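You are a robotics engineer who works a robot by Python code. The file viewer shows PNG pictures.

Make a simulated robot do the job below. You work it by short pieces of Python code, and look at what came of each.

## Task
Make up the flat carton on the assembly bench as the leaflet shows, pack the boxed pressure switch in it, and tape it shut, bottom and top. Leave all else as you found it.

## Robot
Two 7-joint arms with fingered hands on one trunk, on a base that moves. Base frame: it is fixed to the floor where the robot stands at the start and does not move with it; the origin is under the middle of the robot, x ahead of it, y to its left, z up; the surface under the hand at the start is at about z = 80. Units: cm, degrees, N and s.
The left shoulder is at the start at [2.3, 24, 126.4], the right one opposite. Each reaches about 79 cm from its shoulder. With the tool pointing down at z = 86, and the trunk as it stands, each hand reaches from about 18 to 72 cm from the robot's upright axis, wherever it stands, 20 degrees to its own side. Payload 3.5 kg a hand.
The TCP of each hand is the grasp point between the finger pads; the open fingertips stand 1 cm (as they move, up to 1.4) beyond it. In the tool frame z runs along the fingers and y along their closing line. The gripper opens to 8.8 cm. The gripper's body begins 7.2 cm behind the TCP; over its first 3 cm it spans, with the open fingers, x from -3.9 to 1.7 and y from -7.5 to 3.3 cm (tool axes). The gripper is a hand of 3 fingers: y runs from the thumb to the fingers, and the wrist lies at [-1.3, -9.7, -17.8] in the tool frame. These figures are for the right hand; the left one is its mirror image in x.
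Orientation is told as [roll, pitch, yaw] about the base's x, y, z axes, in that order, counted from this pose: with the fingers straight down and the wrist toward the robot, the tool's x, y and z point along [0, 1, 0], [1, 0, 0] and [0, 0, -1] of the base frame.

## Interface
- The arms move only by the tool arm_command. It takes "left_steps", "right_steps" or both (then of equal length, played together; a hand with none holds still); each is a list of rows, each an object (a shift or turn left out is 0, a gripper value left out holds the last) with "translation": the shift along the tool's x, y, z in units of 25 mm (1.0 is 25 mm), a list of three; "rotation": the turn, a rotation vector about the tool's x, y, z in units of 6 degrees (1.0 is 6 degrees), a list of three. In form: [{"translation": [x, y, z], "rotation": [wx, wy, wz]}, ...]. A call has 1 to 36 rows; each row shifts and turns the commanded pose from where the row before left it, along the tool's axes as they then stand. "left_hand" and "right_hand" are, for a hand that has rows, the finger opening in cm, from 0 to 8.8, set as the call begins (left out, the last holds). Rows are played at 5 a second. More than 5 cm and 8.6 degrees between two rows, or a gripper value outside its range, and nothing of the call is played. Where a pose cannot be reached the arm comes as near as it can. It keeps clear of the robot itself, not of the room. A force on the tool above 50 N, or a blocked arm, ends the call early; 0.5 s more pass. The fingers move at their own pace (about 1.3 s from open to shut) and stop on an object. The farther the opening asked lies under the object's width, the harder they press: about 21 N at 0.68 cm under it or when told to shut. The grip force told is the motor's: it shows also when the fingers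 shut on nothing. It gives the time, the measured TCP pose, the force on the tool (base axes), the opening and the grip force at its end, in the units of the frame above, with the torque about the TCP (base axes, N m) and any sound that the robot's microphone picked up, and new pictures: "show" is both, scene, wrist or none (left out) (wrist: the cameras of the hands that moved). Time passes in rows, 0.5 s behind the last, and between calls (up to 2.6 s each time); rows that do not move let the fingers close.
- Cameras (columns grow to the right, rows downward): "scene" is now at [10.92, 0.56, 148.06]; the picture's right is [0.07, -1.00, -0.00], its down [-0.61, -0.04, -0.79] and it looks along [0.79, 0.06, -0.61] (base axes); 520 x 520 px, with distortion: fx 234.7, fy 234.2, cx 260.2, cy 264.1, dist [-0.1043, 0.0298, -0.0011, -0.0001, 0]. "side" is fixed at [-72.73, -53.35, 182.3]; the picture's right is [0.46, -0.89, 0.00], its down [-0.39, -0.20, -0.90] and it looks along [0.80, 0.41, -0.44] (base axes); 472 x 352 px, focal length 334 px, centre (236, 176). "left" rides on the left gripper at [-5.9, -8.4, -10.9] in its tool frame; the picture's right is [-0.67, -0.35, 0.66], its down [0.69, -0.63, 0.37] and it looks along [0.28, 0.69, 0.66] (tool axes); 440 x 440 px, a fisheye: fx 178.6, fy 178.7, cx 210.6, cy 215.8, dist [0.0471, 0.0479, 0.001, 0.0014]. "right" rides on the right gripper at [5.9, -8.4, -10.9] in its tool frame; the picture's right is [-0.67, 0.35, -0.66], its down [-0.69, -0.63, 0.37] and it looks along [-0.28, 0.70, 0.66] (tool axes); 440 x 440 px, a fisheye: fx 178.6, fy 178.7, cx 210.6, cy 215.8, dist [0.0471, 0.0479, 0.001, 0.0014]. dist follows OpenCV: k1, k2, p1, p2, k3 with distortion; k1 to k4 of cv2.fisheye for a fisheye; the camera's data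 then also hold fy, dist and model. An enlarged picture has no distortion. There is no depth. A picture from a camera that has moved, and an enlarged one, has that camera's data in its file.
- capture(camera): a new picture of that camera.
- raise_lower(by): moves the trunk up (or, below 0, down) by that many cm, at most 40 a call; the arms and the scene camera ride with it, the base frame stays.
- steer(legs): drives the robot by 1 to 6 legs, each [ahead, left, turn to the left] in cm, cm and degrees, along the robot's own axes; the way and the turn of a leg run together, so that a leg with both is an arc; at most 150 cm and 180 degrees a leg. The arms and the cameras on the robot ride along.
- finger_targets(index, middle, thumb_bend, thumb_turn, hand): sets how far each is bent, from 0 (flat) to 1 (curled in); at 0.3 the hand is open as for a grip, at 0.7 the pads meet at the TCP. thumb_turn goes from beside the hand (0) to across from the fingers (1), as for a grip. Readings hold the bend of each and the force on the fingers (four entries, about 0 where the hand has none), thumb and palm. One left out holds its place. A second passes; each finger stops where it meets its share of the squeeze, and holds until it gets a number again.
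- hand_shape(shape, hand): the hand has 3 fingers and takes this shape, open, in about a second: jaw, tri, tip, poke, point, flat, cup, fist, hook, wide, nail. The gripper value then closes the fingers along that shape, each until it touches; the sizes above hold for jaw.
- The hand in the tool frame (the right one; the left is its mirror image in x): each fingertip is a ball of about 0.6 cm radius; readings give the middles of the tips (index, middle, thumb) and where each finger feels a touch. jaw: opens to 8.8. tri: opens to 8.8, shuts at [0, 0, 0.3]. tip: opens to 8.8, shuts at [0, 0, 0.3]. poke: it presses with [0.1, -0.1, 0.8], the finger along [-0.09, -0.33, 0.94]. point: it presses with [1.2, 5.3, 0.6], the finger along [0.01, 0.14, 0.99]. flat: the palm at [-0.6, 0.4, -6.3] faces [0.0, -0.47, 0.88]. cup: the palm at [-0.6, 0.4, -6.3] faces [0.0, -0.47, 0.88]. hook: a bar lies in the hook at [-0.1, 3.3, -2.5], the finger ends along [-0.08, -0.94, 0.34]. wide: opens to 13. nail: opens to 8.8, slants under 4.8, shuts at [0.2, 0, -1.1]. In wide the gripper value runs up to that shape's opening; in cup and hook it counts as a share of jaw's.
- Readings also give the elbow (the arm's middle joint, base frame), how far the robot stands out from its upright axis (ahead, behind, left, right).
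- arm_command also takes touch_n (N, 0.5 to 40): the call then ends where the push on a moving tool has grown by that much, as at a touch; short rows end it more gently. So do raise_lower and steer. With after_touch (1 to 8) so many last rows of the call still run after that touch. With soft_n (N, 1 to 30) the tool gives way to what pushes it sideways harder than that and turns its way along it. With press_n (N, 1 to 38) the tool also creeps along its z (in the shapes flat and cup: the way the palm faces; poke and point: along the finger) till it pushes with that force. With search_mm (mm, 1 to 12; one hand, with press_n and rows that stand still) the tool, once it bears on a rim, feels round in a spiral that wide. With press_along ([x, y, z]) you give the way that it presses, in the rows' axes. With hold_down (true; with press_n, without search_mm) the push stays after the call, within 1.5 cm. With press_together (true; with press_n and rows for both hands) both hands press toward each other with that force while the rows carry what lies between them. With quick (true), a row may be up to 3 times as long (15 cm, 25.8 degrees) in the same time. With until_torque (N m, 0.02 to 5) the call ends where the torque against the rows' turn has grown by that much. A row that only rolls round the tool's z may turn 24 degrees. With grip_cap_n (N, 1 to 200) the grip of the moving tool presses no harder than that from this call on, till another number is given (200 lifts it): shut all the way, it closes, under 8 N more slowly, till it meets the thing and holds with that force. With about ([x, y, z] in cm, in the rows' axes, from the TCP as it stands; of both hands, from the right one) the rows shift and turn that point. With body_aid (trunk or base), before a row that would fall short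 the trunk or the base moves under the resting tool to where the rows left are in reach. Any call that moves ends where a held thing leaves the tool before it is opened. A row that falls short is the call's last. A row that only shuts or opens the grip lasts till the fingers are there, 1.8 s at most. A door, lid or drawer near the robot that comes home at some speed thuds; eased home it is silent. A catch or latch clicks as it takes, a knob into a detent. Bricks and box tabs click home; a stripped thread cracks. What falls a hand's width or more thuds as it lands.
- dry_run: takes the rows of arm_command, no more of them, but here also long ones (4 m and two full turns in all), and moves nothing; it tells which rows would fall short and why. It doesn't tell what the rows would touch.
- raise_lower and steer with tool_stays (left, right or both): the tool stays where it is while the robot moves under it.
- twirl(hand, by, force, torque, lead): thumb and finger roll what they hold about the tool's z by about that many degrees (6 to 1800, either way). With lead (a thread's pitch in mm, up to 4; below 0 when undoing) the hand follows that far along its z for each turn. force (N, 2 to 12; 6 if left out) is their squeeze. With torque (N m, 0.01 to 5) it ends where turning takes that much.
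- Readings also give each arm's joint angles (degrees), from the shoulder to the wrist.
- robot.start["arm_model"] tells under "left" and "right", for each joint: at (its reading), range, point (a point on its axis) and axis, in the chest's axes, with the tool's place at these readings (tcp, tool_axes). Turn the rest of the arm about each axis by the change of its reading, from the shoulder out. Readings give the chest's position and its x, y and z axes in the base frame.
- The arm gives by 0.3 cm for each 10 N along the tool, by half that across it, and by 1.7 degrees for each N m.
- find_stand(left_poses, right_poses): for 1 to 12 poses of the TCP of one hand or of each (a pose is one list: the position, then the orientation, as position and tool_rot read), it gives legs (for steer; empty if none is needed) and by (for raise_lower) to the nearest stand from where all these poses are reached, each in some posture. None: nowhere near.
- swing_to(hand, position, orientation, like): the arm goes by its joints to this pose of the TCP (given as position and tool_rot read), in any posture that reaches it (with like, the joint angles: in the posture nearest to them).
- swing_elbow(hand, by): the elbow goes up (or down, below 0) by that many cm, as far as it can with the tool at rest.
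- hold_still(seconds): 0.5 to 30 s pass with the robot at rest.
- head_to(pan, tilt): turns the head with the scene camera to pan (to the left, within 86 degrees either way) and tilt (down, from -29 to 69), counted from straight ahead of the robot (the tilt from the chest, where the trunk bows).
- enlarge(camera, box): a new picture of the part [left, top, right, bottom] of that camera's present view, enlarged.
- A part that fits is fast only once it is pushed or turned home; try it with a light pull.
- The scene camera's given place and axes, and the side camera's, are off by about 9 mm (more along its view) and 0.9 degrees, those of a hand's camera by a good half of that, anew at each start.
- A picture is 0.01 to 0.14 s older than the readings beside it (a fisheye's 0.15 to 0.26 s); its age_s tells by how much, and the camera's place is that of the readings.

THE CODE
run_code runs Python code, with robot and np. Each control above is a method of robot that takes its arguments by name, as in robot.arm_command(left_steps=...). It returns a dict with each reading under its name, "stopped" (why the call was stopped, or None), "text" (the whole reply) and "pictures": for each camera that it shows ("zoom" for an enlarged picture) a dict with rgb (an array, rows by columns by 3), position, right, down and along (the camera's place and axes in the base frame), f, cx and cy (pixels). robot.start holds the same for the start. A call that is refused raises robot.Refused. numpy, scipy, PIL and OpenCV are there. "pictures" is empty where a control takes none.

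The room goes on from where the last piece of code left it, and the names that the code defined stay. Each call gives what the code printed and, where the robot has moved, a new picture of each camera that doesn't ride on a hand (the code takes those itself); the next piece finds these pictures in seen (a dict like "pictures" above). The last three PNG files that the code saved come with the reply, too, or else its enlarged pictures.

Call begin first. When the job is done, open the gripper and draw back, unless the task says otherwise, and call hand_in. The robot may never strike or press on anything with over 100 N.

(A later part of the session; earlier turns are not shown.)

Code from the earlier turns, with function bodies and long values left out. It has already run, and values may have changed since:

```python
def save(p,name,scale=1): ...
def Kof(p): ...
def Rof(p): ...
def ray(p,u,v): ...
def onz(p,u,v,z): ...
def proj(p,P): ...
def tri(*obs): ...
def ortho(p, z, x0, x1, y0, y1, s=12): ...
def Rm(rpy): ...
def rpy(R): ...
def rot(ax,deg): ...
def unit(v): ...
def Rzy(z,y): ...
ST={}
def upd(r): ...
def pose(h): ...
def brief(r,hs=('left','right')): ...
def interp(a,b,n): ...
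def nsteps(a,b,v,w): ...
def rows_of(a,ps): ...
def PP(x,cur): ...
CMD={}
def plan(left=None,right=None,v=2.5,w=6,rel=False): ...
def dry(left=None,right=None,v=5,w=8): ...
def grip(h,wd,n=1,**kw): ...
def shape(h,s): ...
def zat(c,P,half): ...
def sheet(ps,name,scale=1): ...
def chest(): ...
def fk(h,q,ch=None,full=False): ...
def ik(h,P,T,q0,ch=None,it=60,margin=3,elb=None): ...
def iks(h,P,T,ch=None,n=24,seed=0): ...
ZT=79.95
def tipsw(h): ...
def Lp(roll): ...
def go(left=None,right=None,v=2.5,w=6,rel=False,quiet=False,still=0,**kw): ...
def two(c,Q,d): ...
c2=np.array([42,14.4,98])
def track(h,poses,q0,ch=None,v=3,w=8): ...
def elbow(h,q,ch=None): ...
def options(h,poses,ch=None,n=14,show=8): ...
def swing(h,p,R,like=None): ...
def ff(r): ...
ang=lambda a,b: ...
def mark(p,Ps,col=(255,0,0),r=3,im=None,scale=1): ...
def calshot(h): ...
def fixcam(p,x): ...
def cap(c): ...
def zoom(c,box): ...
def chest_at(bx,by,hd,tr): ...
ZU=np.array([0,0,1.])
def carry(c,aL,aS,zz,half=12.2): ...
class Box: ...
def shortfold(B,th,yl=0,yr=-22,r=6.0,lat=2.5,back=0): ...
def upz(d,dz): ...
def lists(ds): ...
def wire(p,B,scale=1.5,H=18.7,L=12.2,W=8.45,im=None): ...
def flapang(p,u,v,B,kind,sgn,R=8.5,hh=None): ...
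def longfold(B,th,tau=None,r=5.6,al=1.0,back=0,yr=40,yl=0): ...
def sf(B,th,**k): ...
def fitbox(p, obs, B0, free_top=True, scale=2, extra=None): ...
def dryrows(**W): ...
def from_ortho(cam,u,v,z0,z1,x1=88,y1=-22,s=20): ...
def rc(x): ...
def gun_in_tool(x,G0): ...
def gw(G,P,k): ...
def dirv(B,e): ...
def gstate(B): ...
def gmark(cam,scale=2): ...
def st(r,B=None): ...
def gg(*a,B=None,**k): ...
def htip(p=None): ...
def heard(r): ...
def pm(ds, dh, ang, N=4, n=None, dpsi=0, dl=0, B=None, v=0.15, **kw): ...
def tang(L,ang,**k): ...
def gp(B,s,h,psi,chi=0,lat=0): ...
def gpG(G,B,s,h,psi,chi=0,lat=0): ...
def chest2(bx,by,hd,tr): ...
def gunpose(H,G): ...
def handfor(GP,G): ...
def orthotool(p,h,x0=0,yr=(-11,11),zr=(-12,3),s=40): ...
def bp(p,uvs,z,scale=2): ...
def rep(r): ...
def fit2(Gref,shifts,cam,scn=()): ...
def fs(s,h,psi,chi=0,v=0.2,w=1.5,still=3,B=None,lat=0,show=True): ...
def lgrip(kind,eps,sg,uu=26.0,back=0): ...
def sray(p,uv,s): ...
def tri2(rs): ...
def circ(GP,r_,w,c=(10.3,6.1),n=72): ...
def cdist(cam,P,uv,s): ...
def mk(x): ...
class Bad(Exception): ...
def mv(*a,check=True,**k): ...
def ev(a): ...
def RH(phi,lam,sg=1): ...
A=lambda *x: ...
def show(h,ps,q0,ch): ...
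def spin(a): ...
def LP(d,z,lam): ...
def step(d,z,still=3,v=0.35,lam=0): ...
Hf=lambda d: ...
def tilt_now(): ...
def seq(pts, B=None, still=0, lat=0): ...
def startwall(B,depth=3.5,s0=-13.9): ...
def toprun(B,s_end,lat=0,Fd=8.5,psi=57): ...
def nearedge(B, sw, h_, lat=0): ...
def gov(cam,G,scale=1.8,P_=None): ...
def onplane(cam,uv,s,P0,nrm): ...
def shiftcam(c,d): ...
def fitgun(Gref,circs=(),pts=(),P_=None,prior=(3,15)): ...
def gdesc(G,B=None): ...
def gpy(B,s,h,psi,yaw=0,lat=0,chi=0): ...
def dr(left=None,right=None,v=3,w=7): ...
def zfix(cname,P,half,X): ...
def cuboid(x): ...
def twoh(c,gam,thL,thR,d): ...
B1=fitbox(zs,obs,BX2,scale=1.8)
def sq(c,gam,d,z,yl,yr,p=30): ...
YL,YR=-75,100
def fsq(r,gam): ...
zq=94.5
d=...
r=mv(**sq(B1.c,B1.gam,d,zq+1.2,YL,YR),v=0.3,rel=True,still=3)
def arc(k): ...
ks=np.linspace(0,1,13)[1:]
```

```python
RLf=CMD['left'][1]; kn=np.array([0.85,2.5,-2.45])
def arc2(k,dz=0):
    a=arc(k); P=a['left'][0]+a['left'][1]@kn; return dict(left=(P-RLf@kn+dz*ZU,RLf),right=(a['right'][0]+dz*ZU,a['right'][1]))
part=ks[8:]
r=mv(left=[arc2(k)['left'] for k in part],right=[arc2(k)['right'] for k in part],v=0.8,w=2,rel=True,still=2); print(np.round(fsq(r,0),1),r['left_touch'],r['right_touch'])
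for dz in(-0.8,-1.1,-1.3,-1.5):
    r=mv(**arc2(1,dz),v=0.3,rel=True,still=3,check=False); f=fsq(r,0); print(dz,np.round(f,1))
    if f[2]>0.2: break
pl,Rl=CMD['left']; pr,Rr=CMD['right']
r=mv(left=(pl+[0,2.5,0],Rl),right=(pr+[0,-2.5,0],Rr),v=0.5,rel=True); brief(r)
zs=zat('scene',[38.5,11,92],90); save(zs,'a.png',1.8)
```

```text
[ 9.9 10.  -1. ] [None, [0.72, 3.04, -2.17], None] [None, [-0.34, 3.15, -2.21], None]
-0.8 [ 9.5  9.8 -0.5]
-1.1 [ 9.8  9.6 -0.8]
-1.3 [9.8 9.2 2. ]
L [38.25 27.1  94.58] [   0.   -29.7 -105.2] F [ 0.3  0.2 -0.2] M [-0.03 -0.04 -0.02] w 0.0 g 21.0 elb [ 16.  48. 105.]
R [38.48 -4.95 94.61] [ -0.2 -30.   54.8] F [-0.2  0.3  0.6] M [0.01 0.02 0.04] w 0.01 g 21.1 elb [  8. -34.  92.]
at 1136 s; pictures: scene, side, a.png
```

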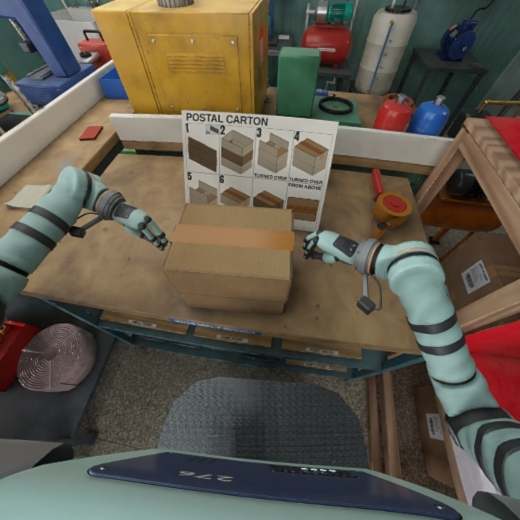

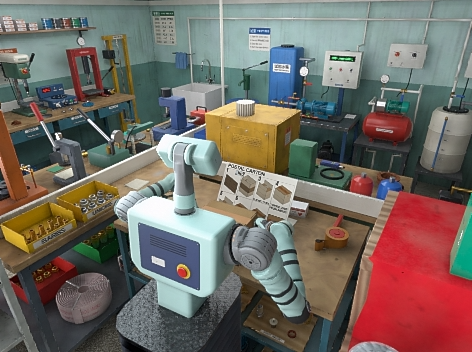

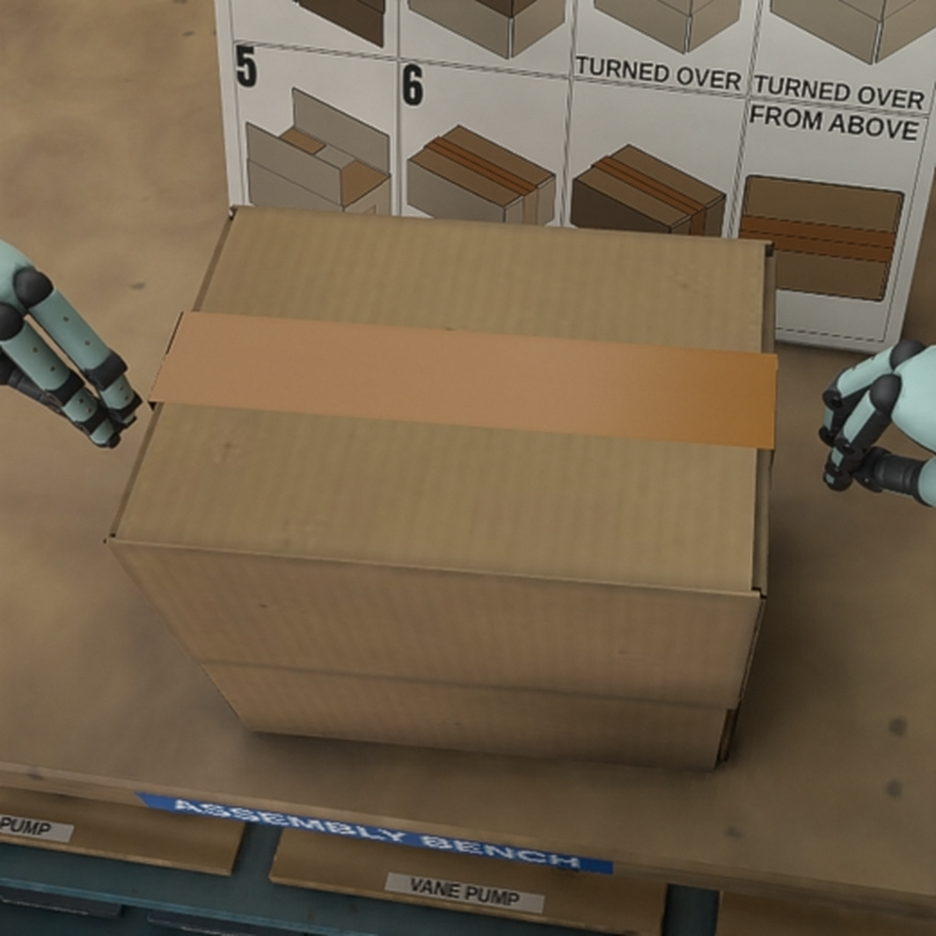

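```python
obs=[((12.35,8.45,0),(230,207)),((-12.35,8.45,0),(776,241)),((-12.35,-8.45,0),(767,596)),((12.35,-8.45,0),(105,540)),((12.35,-8.45,('z',ZT)),(244,730)),((-12.35,-8.45,('z',ZT)),(728,769))]
B2=fitbox(zs,obs,Box((38.5,11),0,98.7),scale=1.8)
c=np.array([B2.c[0],B2.c[1],93.3])
for bx,tr in((-6,-8),(-10,-8),(-6,-14)):
  ch=chest2(bx,11,0,tr)
  for h in('left','right'):
    ps=[twoh(c+[0,0,dz],0,t,t,13)[h] for t,dz in((100,0),(100,4),(55,4),(10,3),(10,-5),(105,-5),(60,2),(15,-6))]
    print(bx,tr,h,np.round(ST[h+'_joint angles'])); options(h,ps,ch,n=10,show=3)
```

```text
fit [38.56 10.76 90.83 98.74  0.99  1.03] res [-1.  0.  1.  2.  2. -3.  1.  0. -1. -1. -3.  2.]
-6 -8 left [  35.   55.  -22.   81.  164. -112.  -50.]
0.72 margin 3 [  27.   33.  -10.   97. -126.  111.  -90.] -> [   6.   30.  -15.   97.  -86.   42. -168.] elb [12. 50. 96.] [ 1. 49. 92.]
0.72 margin 3 [  27.   33.  -10.   97. -127.  111.  -90.] -> [   6.   30.  -15.   97.  -86.   42. -168.] elb [12. 50. 96.] [ 1. 49. 92.]
0.72 margin 3 [ 47.  63. -54.  98. -75.  66. -83.] -> [   6.   29.  -15.   97.  -87.   42. -168.] elb [ 16.  58. 109.] [ 1. 49. 92.]
-6 -8 right [ 15.  25. -16. 125.  71. -68.   0.]
0.01 margin 9 [  28.   38.  -14.   96.  127. -105.  158.] -> [  6.  -1.  16.  97. 101. -82.  46.] elb [ 13. -30.  97.] [  1. -13.  88.]
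1.02 margin 3 [  27.   34.  -10.   96. -126.  111.  -91.] -> [   5.   27.  -11.   97.  -90.   47. -169.] elb [ 12. -28.  96.] [  1. -26.  91.]
1.02 margin 3 [  27.   34.   -9.   96. -127.  112.  -91.] -> [   5.   27.  -11.   97.  -90.   47. -169.] elb [ 12. -28.  96.] [  1. -26.  91.]
-10 -8 left [  35.   55.  -22.   81.  164. -112.  -50.]
1.15 margin 3 [ 52.  58. -55.  87. -74.  72. -88.] -> [  12.   26.  -12.   89.  -90.   47. -169.] elb [ 15.  56. 109.] [ 1. 47. 91.]
1.14 margin 3 [  35.   34.  -14.   86. -122.  108.  -93.] -> [  12.   26.  -12.   89.  -90.   47. -169.] elb [12. 49. 98.] [ 1. 47. 91.]
1.14 margin 3 [  34.   33.  -13.   86. -125.  110.  -94.] -> [  12.   26.  -12.   89.  -90.   47. -169.] elb [12. 49. 97.] [ 1. 47. 91.]
-10 -8 right [ 15.  25. -16. 125.  71. -68.   0.]
0.01 margin 11 [  35.   36.  -15.   85.  128. -107.  155.] -> [ 13.   1.  16.  89. 100. -80.  45.] elb [ 12. -28.  98.] [  1. -14.  89.]
1.57 margin 3 [ 51.  58. -55.  86. -74.  73. -89.] -> [  12.   26.  -12.   89.  -90.   47. -169.] elb [ 15. -34. 109.] [  1. -25.  92.]
1.57 margin 3 [  34.   35.  -14.   85. -122.  109.  -94.] -> [  12.   26.  -12.   89.  -90.   47. -169.] elb [ 12. -28.  98.] [  1. -25.  92.]
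-6 -14 left [  35.   55.  -22.   81.  164. -112.  -50.]
0.01 margin 16 [  33.   45.  -12.  108. -113.  104.  -76.] -> [   5.   29.   -7.  113. -104.   48. -150.] elb [15. 54. 93.] [ 1. 49. 85.]
0.03 margin 13 [  32.   39.   -7.  108. -121.  112.  -79.] -> [   5.   22.   -2.  113. -110.   57. -153.] elb [15. 52. 91.] [ 1. 46. 84.]
0.02 margin 3 [  32.   19.    9.  108. -159.  148. -103.] -> [   6.    4.   12.  113. -128.   80. -165.] elb [16. 44. 87.] [ 1. 37. 82.]
-6 -14 right [ 15.  25. -16. 125.  71. -68.   0.]
0.03 margin 14 [  32.   45.  -11.  107. -112.  104.  -77.] -> [   5.   28.   -5.  112. -103.   50. -152.] elb [ 15. -32.  93.] [  1. -27.  85.]
0.03 margin 12 [ 50.  72. -47. 108. -73.  68. -76.] -> [  11.   50.  -24.  113.  -73.   23. -153.] elb [ 17. -38. 106.] [  5. -35.  91.]
0.03 margin 12 [  31.   40.   -6.  107. -121.  113.  -80.] -> [   5.   21.   -0.  112. -110.   59. -155.] elb [ 15. -30.  91.] [  1. -24.  84.]
at 1136 s; pictures: none, as the robot has not moved
```

```python
pl,Rl=pose('left'); pr,Rr=pose('right')
r=mv(left=(pl+[-3,2,8],Rm([0,-30,-85])),right=(pr+[0,-10,8],Rm([0,-30,75])))
r=upd(robot.steer(legs=[[-2,8.4,0]])); CMD.clear(); print(r['robot x, y, heading'],r['stopped']); brief(r)
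G2=90-B2.gam; c=np.array([B2.c[0],B2.c[1],93.3])
W=[twoh(c+[0,0,6],G2,t,t,19) for t in(10,50,95)]+[twoh(c,G2,95,95,16)]
for h in('left','right'): print(dr(**{h:[w[h] for w in W]})); show(h,[pose(h)]+[w[h] for w in W],ST[h+'_joint angles'],None)
```

```text
[-6.3, 10.6, -0.2] None
L [ 33.4   37.39 102.54] [  0.1 -30.1 -85.4] F [-0.5  1.2  0.3] M [0.04 0.03 0.01] w 0.0 g 21.1 elb [  5.  62. 108.]
R [ 36.52  -6.55 102.46] [  0.2 -30.   74.8] F [ 0.8 -0.6 -0.7] M [0.02 0.03 0.  ] w 0.01 g 21.3 elb [ 10. -34. 100.]
every row is in reach
worst 0.0
   [ 33.  37. 103.] [ 18.  68.  -4. 104. 156. -87. -42.] elb [  6.  62. 108.]
   [39. 30. 99.] [ 14.  65. -27. 109. 160. -24.   8.] elb [  5.  61. 105.]
   [39. 30. 99.] [ 49.  85. -66. 112. 160. -25.  56.] elb [ 10.  63. 118.]
   [39. 30. 99.] [ 60.  78. -69.  99. 161. -65. 117.] elb [ 15.  61. 118.]
   [39. 27. 93.] [ 57.  70. -71.  96. 155. -58. 114.] elb [ 16.  59. 114.]
every row is in reach
worst 0.0
   [ 37.  -7. 102.] [ 24.  47.  -3. 114. 124. -81. -18.] elb [ 10. -34. 100.]
   [38. -8. 99.] [  6.  47.  -9. 111. 123. -38.  43.] elb [  1. -35.  98.]
   [38. -8. 99.] [ 22.  72. -29. 113. 125. -39.  91.] elb [  7. -41. 109.]
   [38. -8. 99.] [ 45.  74. -47. 101. 151. -71. 129.] elb [ 13. -40. 114.]
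   [38. -5. 93.] [ 42.  66. -51.  98. 142. -65. 126.] elb [ 14. -38. 110.]
at 1140 s; pictures: scene, side
```

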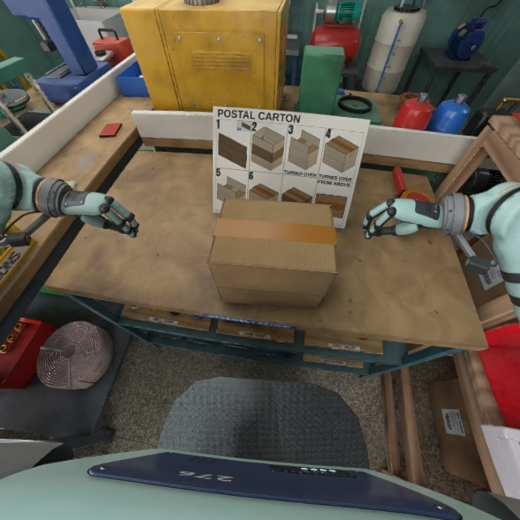

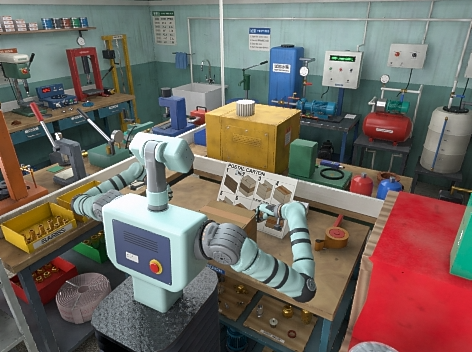

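```python
r=mv(left=[w['left'] for w in W],right=[w['right'] for w in W],left_hand=6.0,right_hand=6.0,v=2.5,w=7); brief(r); print(r['left_joint angles'],r['right_joint angles'])
for h in('left','right'): print(h,[np.round(B2.loc(t),1) for t in tipsw(h)])
W2=[twoh(c+[0,0,dz],G2,t,t,13) for t,dz in((95,0),(95,4),(50,4),(5,3),(5,-5))]
print(dr(left=[w['left'] for w in W2],right=[w['right'] for w in W2]))
sheet([cap('left'),cap('right')],'a.png',1.8)
```

```text
L [38.77 26.68 93.42] [ 89.7  85.1 178.9] F [-0.3  0.2 -0.3] M [-0.01  0.    0.  ] w 5.9 g 0.1 elb [ 15.  59. 113.]
R [38.15 -5.27 93.08] [-90.   84.9 179.1] F [-1.1 -0.1  0.4] M [0.   0.02 0.03] w 5.88 g 0.1 elb [ 14. -38. 110.]
[50.5, 69.3, -62.6, 96.2, 150.1, -61.7, 118.0] [42.0, 65.9, -50.6, 98.3, 141.3, -64.8, 126.6]
left [array([15.6,  0.1, -8.9]), array([15.6, -1.2, -8.8]), array([15.8,  0.3, -1.7])]
right [array([-15.8,  -0.1,  -9.3]), array([-15.7,  -1.3,  -9.2]), array([-15.8,   0.1,  -2. ])]
every row is in reach
at 1147 s; pictures: scene, side, a.png
```

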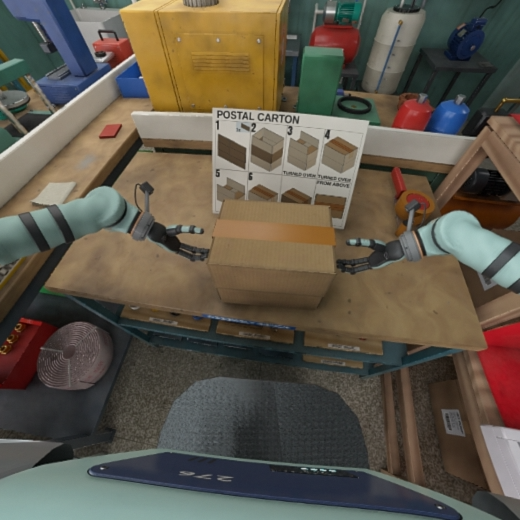

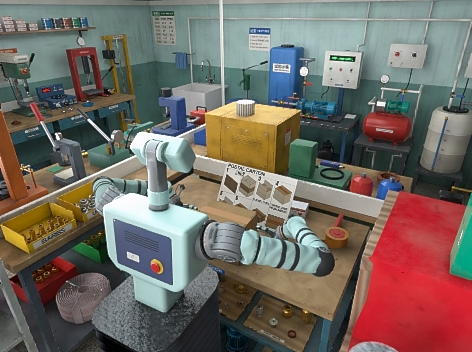

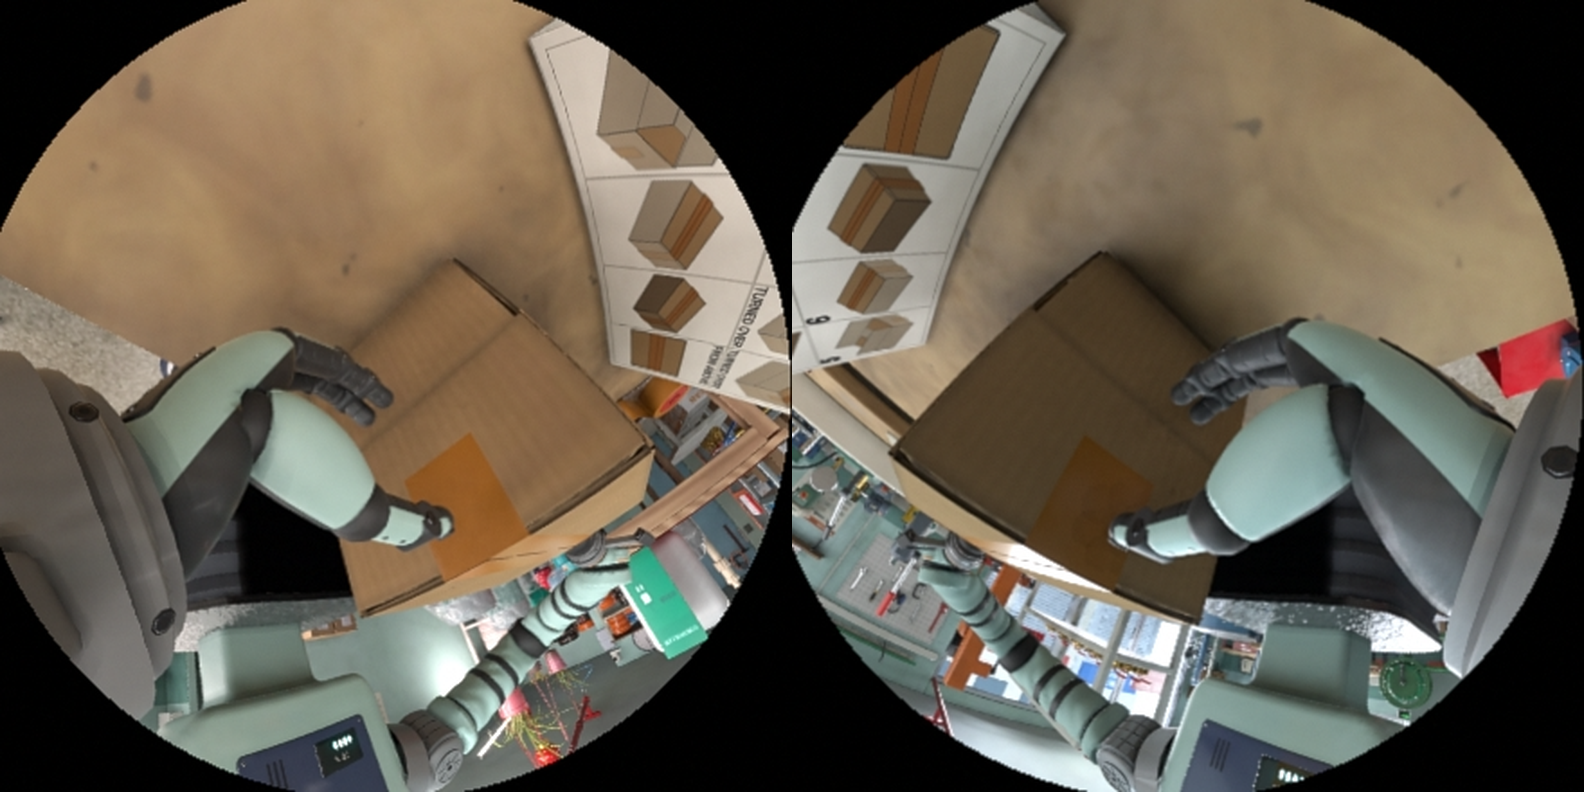

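```python
def squeeze(c,gam,th,d0=13.7,F=8.0):
    d=d0; r=mv(**twoh(c,gam,th,th,d),v=0.5,still=3,check=False)
    for i in range(14):
        f=fsq(r,gam)
        if min(f[:2])>F: break
        d-=0.2 if min(f[:2])<0.8 else float(np.clip((F+1-min(f[:2]))/30,0.05,0.15))
        if d<12.6: raise Bad('no squeeze')
        r=mv(**twoh(c,gam,th,th,d),rel=True,still=3,check=False)
    print('d',round(d,2),np.round(f,1),r['left_finger forces'],r['right_finger forces']); return d
c[2]=93.5
d=squeeze(c,G2,95)
r=mv(**twoh(c+[0,0,1.5],G2,95,95,d),v=0.4,rel=True,still=3); print(np.round(fsq(r,G2),1),r['left_finger forces'],r['right_finger forces'])
```

```text
d 12.83 [10.5 10.6  1.2] [0.1, 0.7, 0.0, 0.1, 9.3, 0.0] [0.0, 11.1, 0.1, 0.0, 0.3, 0.0]
[10.2 10.1 -1.1] [0.0, 4.8, 0.0, 0.0, 5.8, 0.1] [0.0, 7.0, 0.1, 0.0, 3.7, 0.0]
at 1157 s; pictures: scene, side
```

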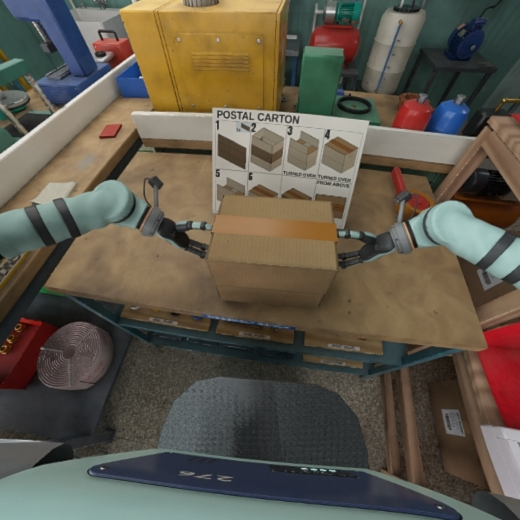

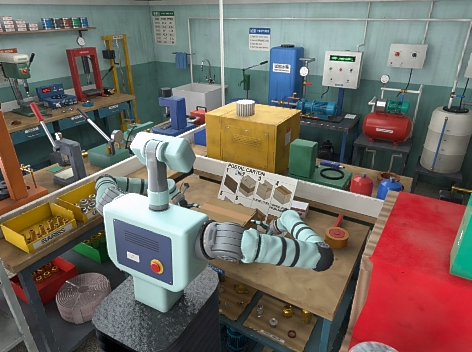

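```python
def roll(c,gam,d,seqs):
    for part in seqs:
        Ws=[twoh([x,c[1],z],gam,t,t,d) for t,x,z in part]
        r=mv(left=[w['left'] for w in Ws],right=[w['right'] for w in Ws],v=0.8,w=3,rel=True,still=2); f=fsq(r,gam)
        print(part[-1],np.round(f,1),r['left_finger forces'],r['right_finger forces'],np.round(r['left_elbow']),np.round(r['right_elbow']))
        if min(f[:2])<3: raise Bad('squeeze lost')
        if min(f[:2])<6.5: d-=0.07
        if min(f[:2])>14: d+=0.07
    return d
x0=c[0]
d=roll(c,G2,d,[[(95,x0,97.5),(70,x0,97.5)],[(40,x0,97.3)],[(5,x0-0.5,93.5)],[(5,x0-0.5,89.6)]])
sheet([cap('left'),cap('right')],'a.png',1.8)
```

```text
(70, np.float64(38.56355910607262), 97.5) [ 9.5  9.8 -1.3] [0.1, 5.5, 0.0, 0.0, 4.2, 0.0] [0.0, 4.8, 0.0, 0.0, 4.9, 0.1] [ 13.  60. 113.] [ 12. -39. 110.]
(40, np.float64(38.56355910607262), 97.3) [12.7 12.7 -0.9] [0.4, 7.5, 0.0, 0.1, 4.2, 0.0] [0.0, 5.5, 0.0, 0.0, 6.6, 0.0] [ 10.  61. 109.] [  9. -39. 106.]
(5, np.float64(38.06355910607262), 93.5) [ 8.3  8.  -1.1] [0.1, 6.2, 0.0, 0.1, 1.6, 0.0] [0.0, 4.5, 0.0, 0.0, 3.4, 0.0] [ 2. 52. 95.] [  1. -30.  94.]
(5, np.float64(38.06355910607262), 89.6) [ 9.3  9.4 -1.1] [0.4, 6.8, 0.0, 0.0, 2.6, 0.0] [0.1, 5.2, 0.0, 0.1, 4.5, 0.1] [ 1. 50. 93.] [  1. -28.  92.]
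at 1167 s; pictures: scene, side, a.png
```

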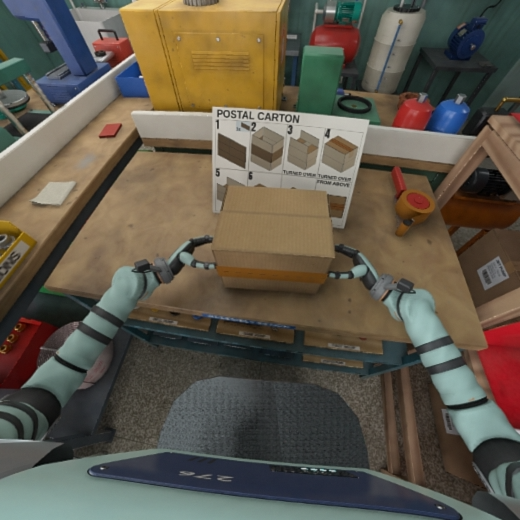

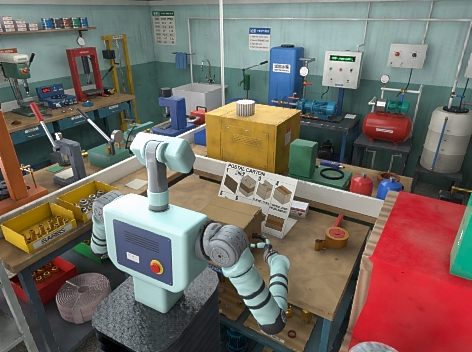

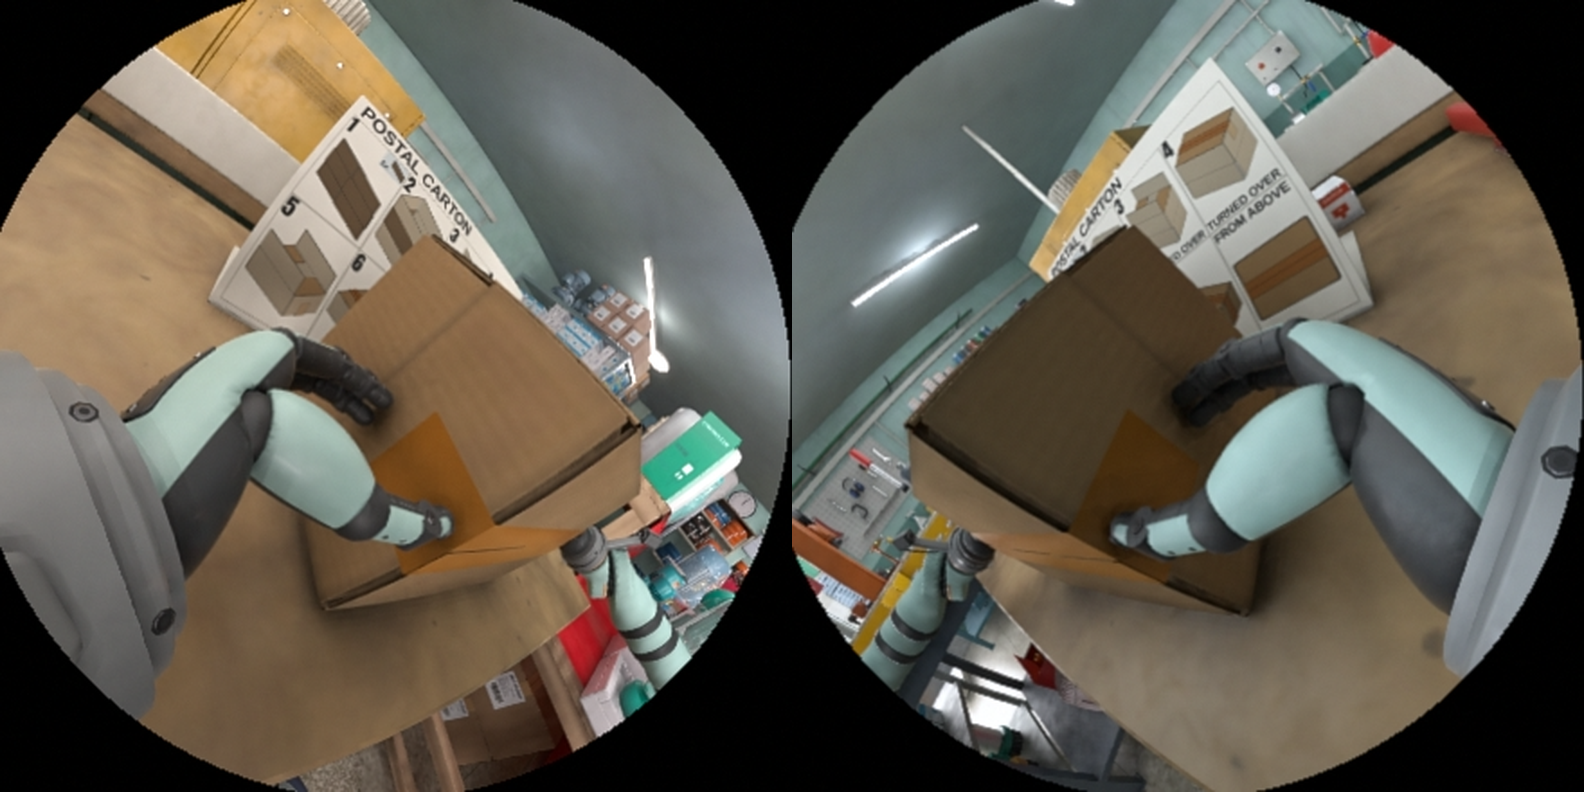

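```python
def setdown(x,y,gam,th,d,z0,zmin):
    z=z0
    while z>zmin:
        z-=0.25; r=mv(**twoh([x,y,z],gam,th,th,d),rel=True,still=3,check=False); f=fsq(r,gam)
        if f[2]>0.3: break
    print('down at',round(z,2),np.round(f,1)); return z
z=setdown(x0-0.5,c[1],G2,5,d,89.2,87.6)
r=mv(**twoh([x0-0.5,c[1],z],G2,5,5,15.5),v=0.5,rel=True)
c2=np.array([x0-0.5+2.1,c[1],88.5])
W=[twoh([c2[0],c2[1],zz],G2,t,t,16) for t,zz in((30,90),(65,90),(100,88.5))]
r=mv(left=[w['left'] for w in W],right=[w['right'] for w in W],v=2,w=6); brief(r)
W2=[twoh([c2[0],c2[1],zz],G2,t,t,13) for t,zz in((100,88.5),(100,93),(55,93),(10,90),(10,87.2))]
print(dr(left=[w['left'] for w in W2],right=[w['right'] for w in W2]))
sheet([cap('left'),cap('right')],'a.png',1.8)
```

```text
down at 88.7 [10.1 10.4  5.4]
STOPPED: stopped in row 3 (left hand): the held thing left the tool; the commanded pose is now the measured one
L [38.32 24.19 88.65] [-89.8   4.8  -0.7] F [0.  0.1 1.2] M [-0.01  0.02 -0.05] w 5.99 g 0.1 elb [ 1. 49. 92.]
R [38.03 -2.72 88.76] [90.2  4.8 -0.8] F [ 0.1  0.4 -0.1] M [-0.02  0.    0.03] w 6.0 g 0.1 elb [  0. -27.  92.]
Traceback (most recent call last):
  File "code236", line 9, in <module>
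    r=mv(**twoh([x0-0.5,c[1],z],G2,5,5,15.5),v=0.5,rel=True)
  File "code154", line 10, in mv
    if r['bad'] and not ('touch_n' in k and 'as was asked' in (r['stopped'] or '')): raise Bad(r['stopped'] or 'short')
                                                                                     ^^^^^^^^^^^^^^^^^^^^^^^^^^^^^^^^^^
Bad: stopped in row 3 (left hand): the held thing left the tool; the commanded pose is now the measured one
at 1170 s; pictures: scene, side
```

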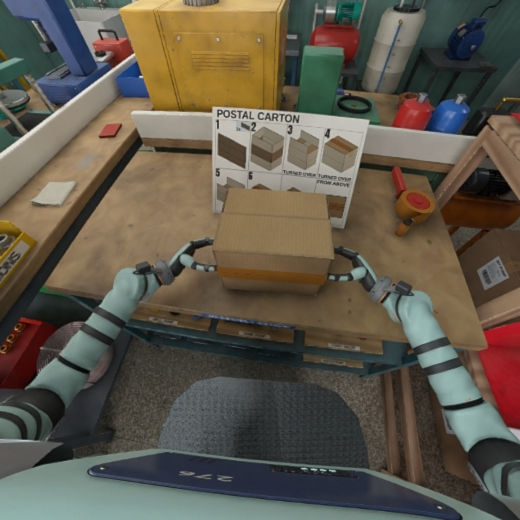

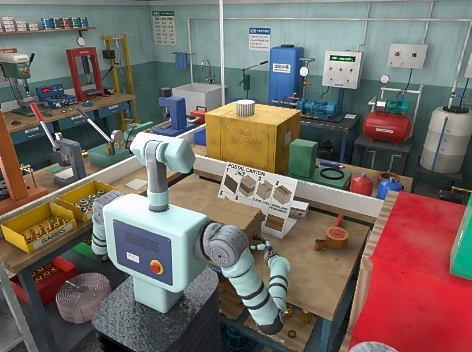

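```python
r=mv(**twoh([x0-0.5,c[1],88.7],G2,5,5,15.8),v=0.6)
c2=np.array([x0-0.5+2.1,c[1],88.5])
W=[twoh([c2[0],c2[1],zz],G2,t,t,16) for t,zz in((30,90),(65,90),(100,88.5))]
r=mv(left=[w['left'] for w in W],right=[w['right'] for w in W],v=2,w=6); brief(r)
W2=[twoh([c2[0],c2[1],zz],G2,t,t,13) for t,zz in((100,88.5),(100,93),(55,93),(10,90),(10,87.2))]
print(dr(left=[w['left'] for w in W2],right=[w['right'] for w in W2]))
sheet([cap('left'),cap('right')],'a.png',1.8)
```

```text
L [40.36 26.68 88.31] [ 90.2  79.8 179.4] F [-0.9  0.6  0.2] M [-0.01  0.   -0.03] w 6.06 g 0.0 elb [ 17.  57. 108.]
R [40.04 -5.08 88.42] [ -86.9   79.6 -177.5] F [ 0.5 -0.7 -0.4] M [0.01 0.01 0.01] w 6.0 g 0.0 elb [ 16. -36. 108.]
every row is in reach
at 1175 s; pictures: scene, side, a.png
```

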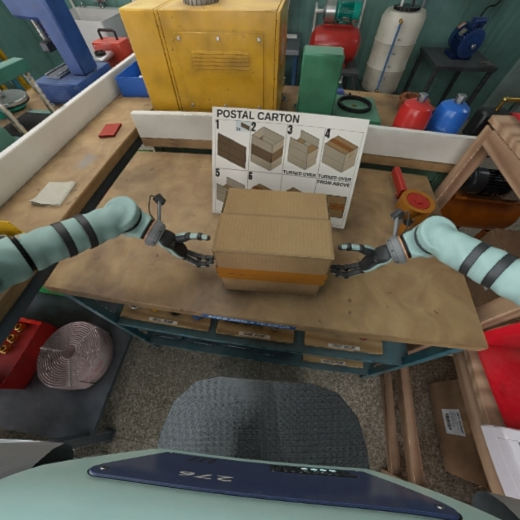

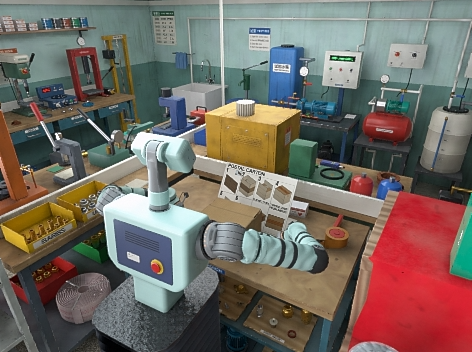

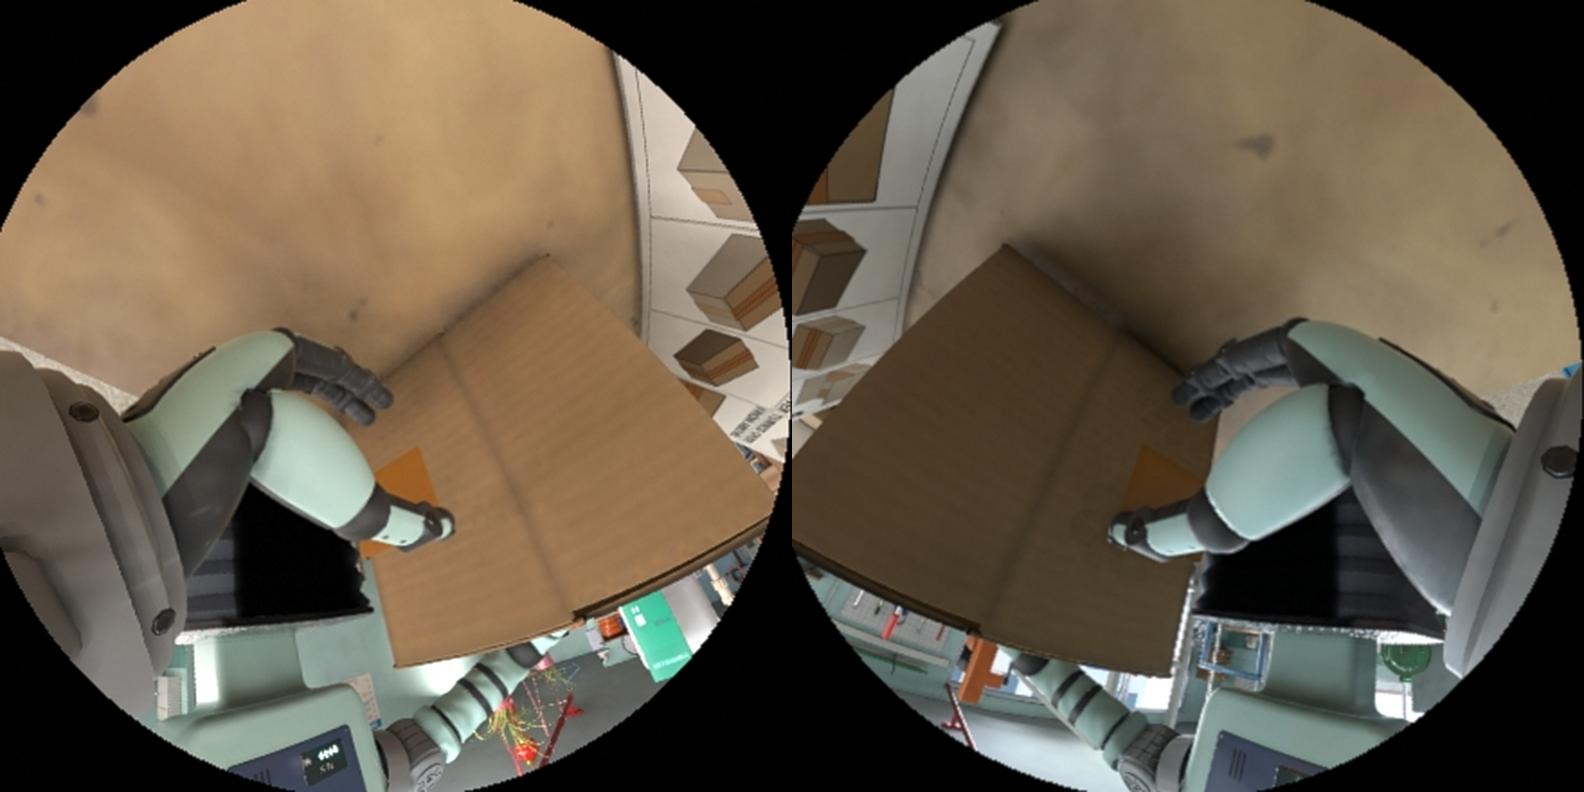

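```python
cl=cap('left'); hx=[onplane(cl,uv,1.8,np.array([0,23.1,0]),np.array([0,1.,0])) for uv in((442,335),(575,612),(397,665))]; print(np.round(hx,1),np.round(tipsw('left'),1))
xh=(hx[0][0]+hx[1][0])/2
assert 42<xh<45
d=squeeze(c2,G2,100,d0=13.5)
x1=c2[0]
d=roll(c2,G2,d,[[(100,x1,90)],[(100,x1,92.8),(75,x1,92.8)],[(45,x1,92.8)],[(10,x1-0.5,90.5)],[(10,x1-0.5,88.8)]])
sheet([cap('left'),cap('right')],'a.png',1.8)
```

```text
[[44.3 23.1 81.4]
 [44.3 23.1 97.5]
 [34.9 23.1 97.8]] [[40.3 26.5 84.7]
 [38.8 26.3 84.9]
 [40.9 26.3 91.9]]
d 12.88 [ 9.9 10.2  0.4] [0.1, 7.9, 0.1, 0.0, 1.4, 0.0] [0.1, 8.8, 0.1, 0.1, 0.0, 0.0]
(100, np.float64(40.16355910607262), 90) [ 9.2  8.9 -0.8] [0.1, 8.8, 0.0, 0.1, 1.0, 0.0] [0.0, 9.7, 0.0, 0.1, 0.0, 0.0] [ 18.  56. 109.] [ 17. -35. 108.]
(75, np.float64(40.16355910607262), 92.8) [ 9.3  9.5 -1.2] [0.0, 9.3, 0.0, 0.0, 0.6, 0.0] [0.1, 9.8, 0.0, 0.1, 0.0, 0.0] [ 15.  58. 109.] [ 14. -38. 109.]
(45, np.float64(40.16355910607262), 92.8) [ 8.4  8.1 -0.7] [0.0, 6.2, 0.0, 0.0, 2.1, 0.0] [0.0, 7.0, 0.0, 0.1, 0.9, 0.0] [ 10.  59. 105.] [ 10. -38. 105.]
(10, np.float64(39.66355910607262), 90.5) [ 7.9  7.6 -0.1] [0.1, 5.4, 0.0, 0.1, 1.6, 0.1] [0.0, 6.4, 0.0, 0.1, 0.8, 0.0] [ 3. 51. 94.] [  2. -30.  94.]
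(10, np.float64(39.66355910607262), 88.8) [10.3  9.9  0.7] [0.1, 7.7, 0.1, 0.1, 2.7, 0.1] [0.0, 8.2, 0.0, 0.0, 2.2, 0.0] [ 3. 50. 93.] [  2. -29.  93.]
at 1193 s; pictures: scene, side, a.png
```

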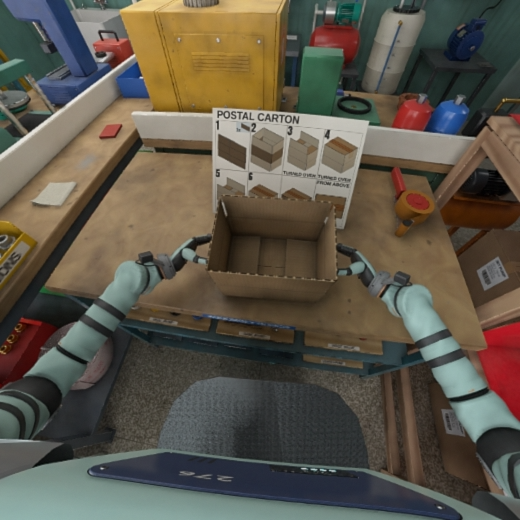

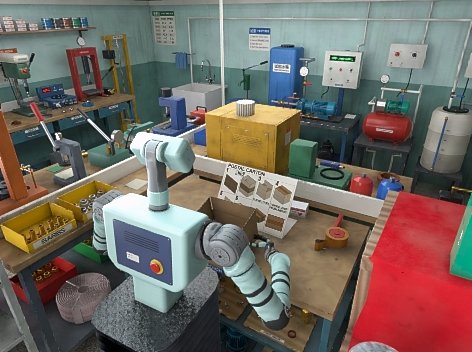

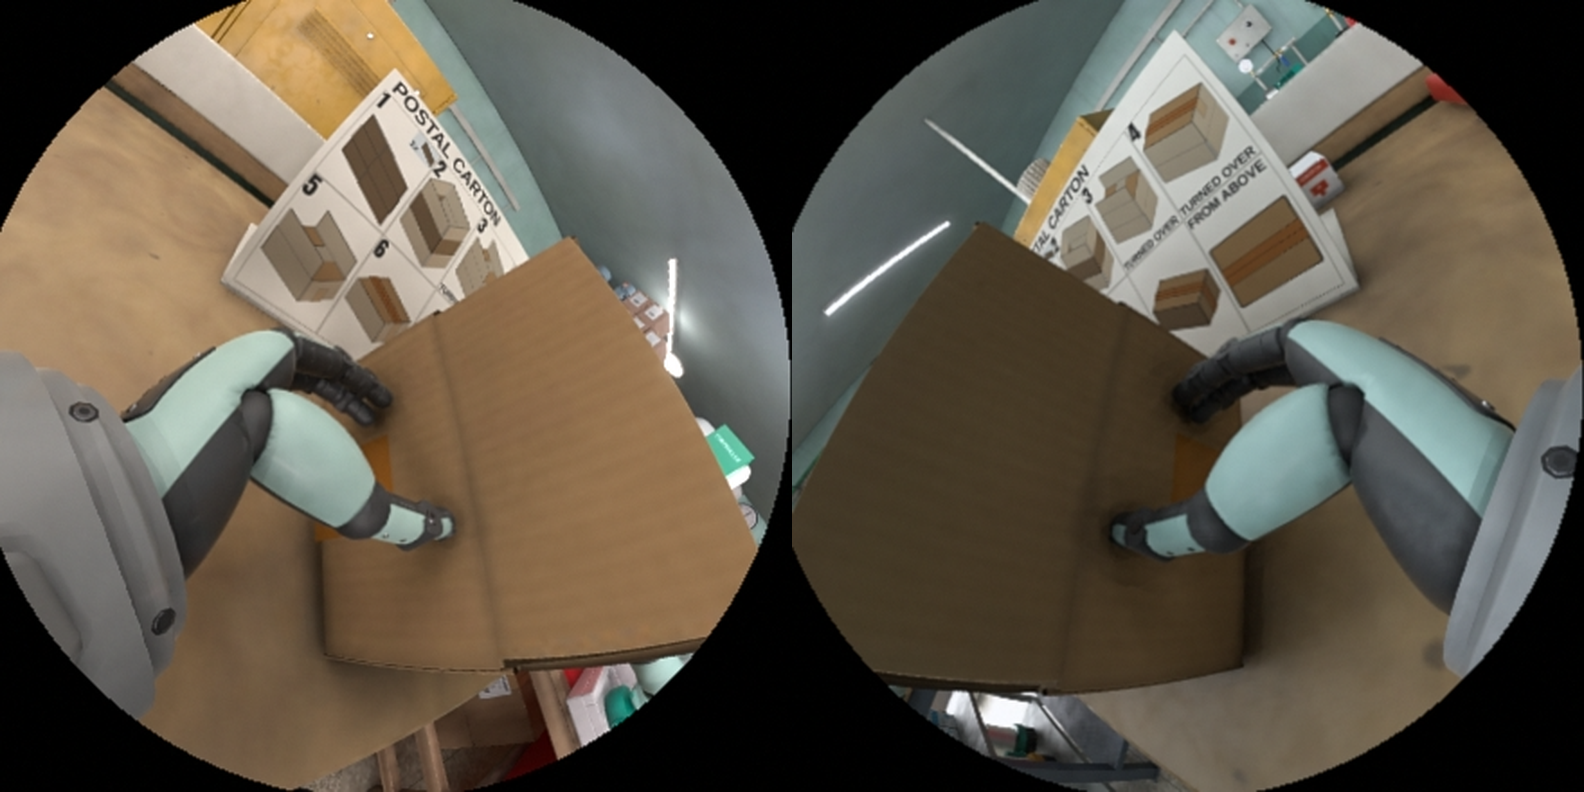

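```python
z=88.8
for i in range(6):
    z-=0.2; r=mv(**twoh([x1-0.5,c2[1],z],G2,10,10,d),rel=True,still=3,check=False); f=fsq(r,G2); print(round(z,1),np.round(f,1))
    if f[2]>3: break
r=go(**twoh([x1-0.5,c2[1],z+0.1],G2,10,10,13.6),v=0.2,rel=True,quiet=True)
r=mv(**twoh([x1-0.5,c2[1],z+0.3],G2,10,10,17),v=0.8); brief(r)
zs=zat('scene',[39.5,10.8,90],90); save(zs,'a.png',1.8)
```

```text
88.6 [9.4 9.4 0.5]
88.4 [9.8 9.9 1.4]
88.2 [8.8 8.6 0.1]
88.0 [9.2 9.4 0.3]
87.8 [9.9 9.3 1. ]
87.6 [9.8 9.6 0.5]
L [39.96 27.76 87.97] [-90.1   9.7  -1. ] F [ 0.1 -1.1 -0.2] M [ 0.   -0.03  0.01] w 5.83 g 0.1 elb [ 2. 50. 93.]
R [39.5  -6.04 87.89] [90.1  9.8 -0.7] F [-0.2 -0.5  0.1] M [0.01 0.03 0.01] w 6.04 g 0.1 elb [  2. -29.  93.]
at 1204 s; pictures: scene, side, a.png
```

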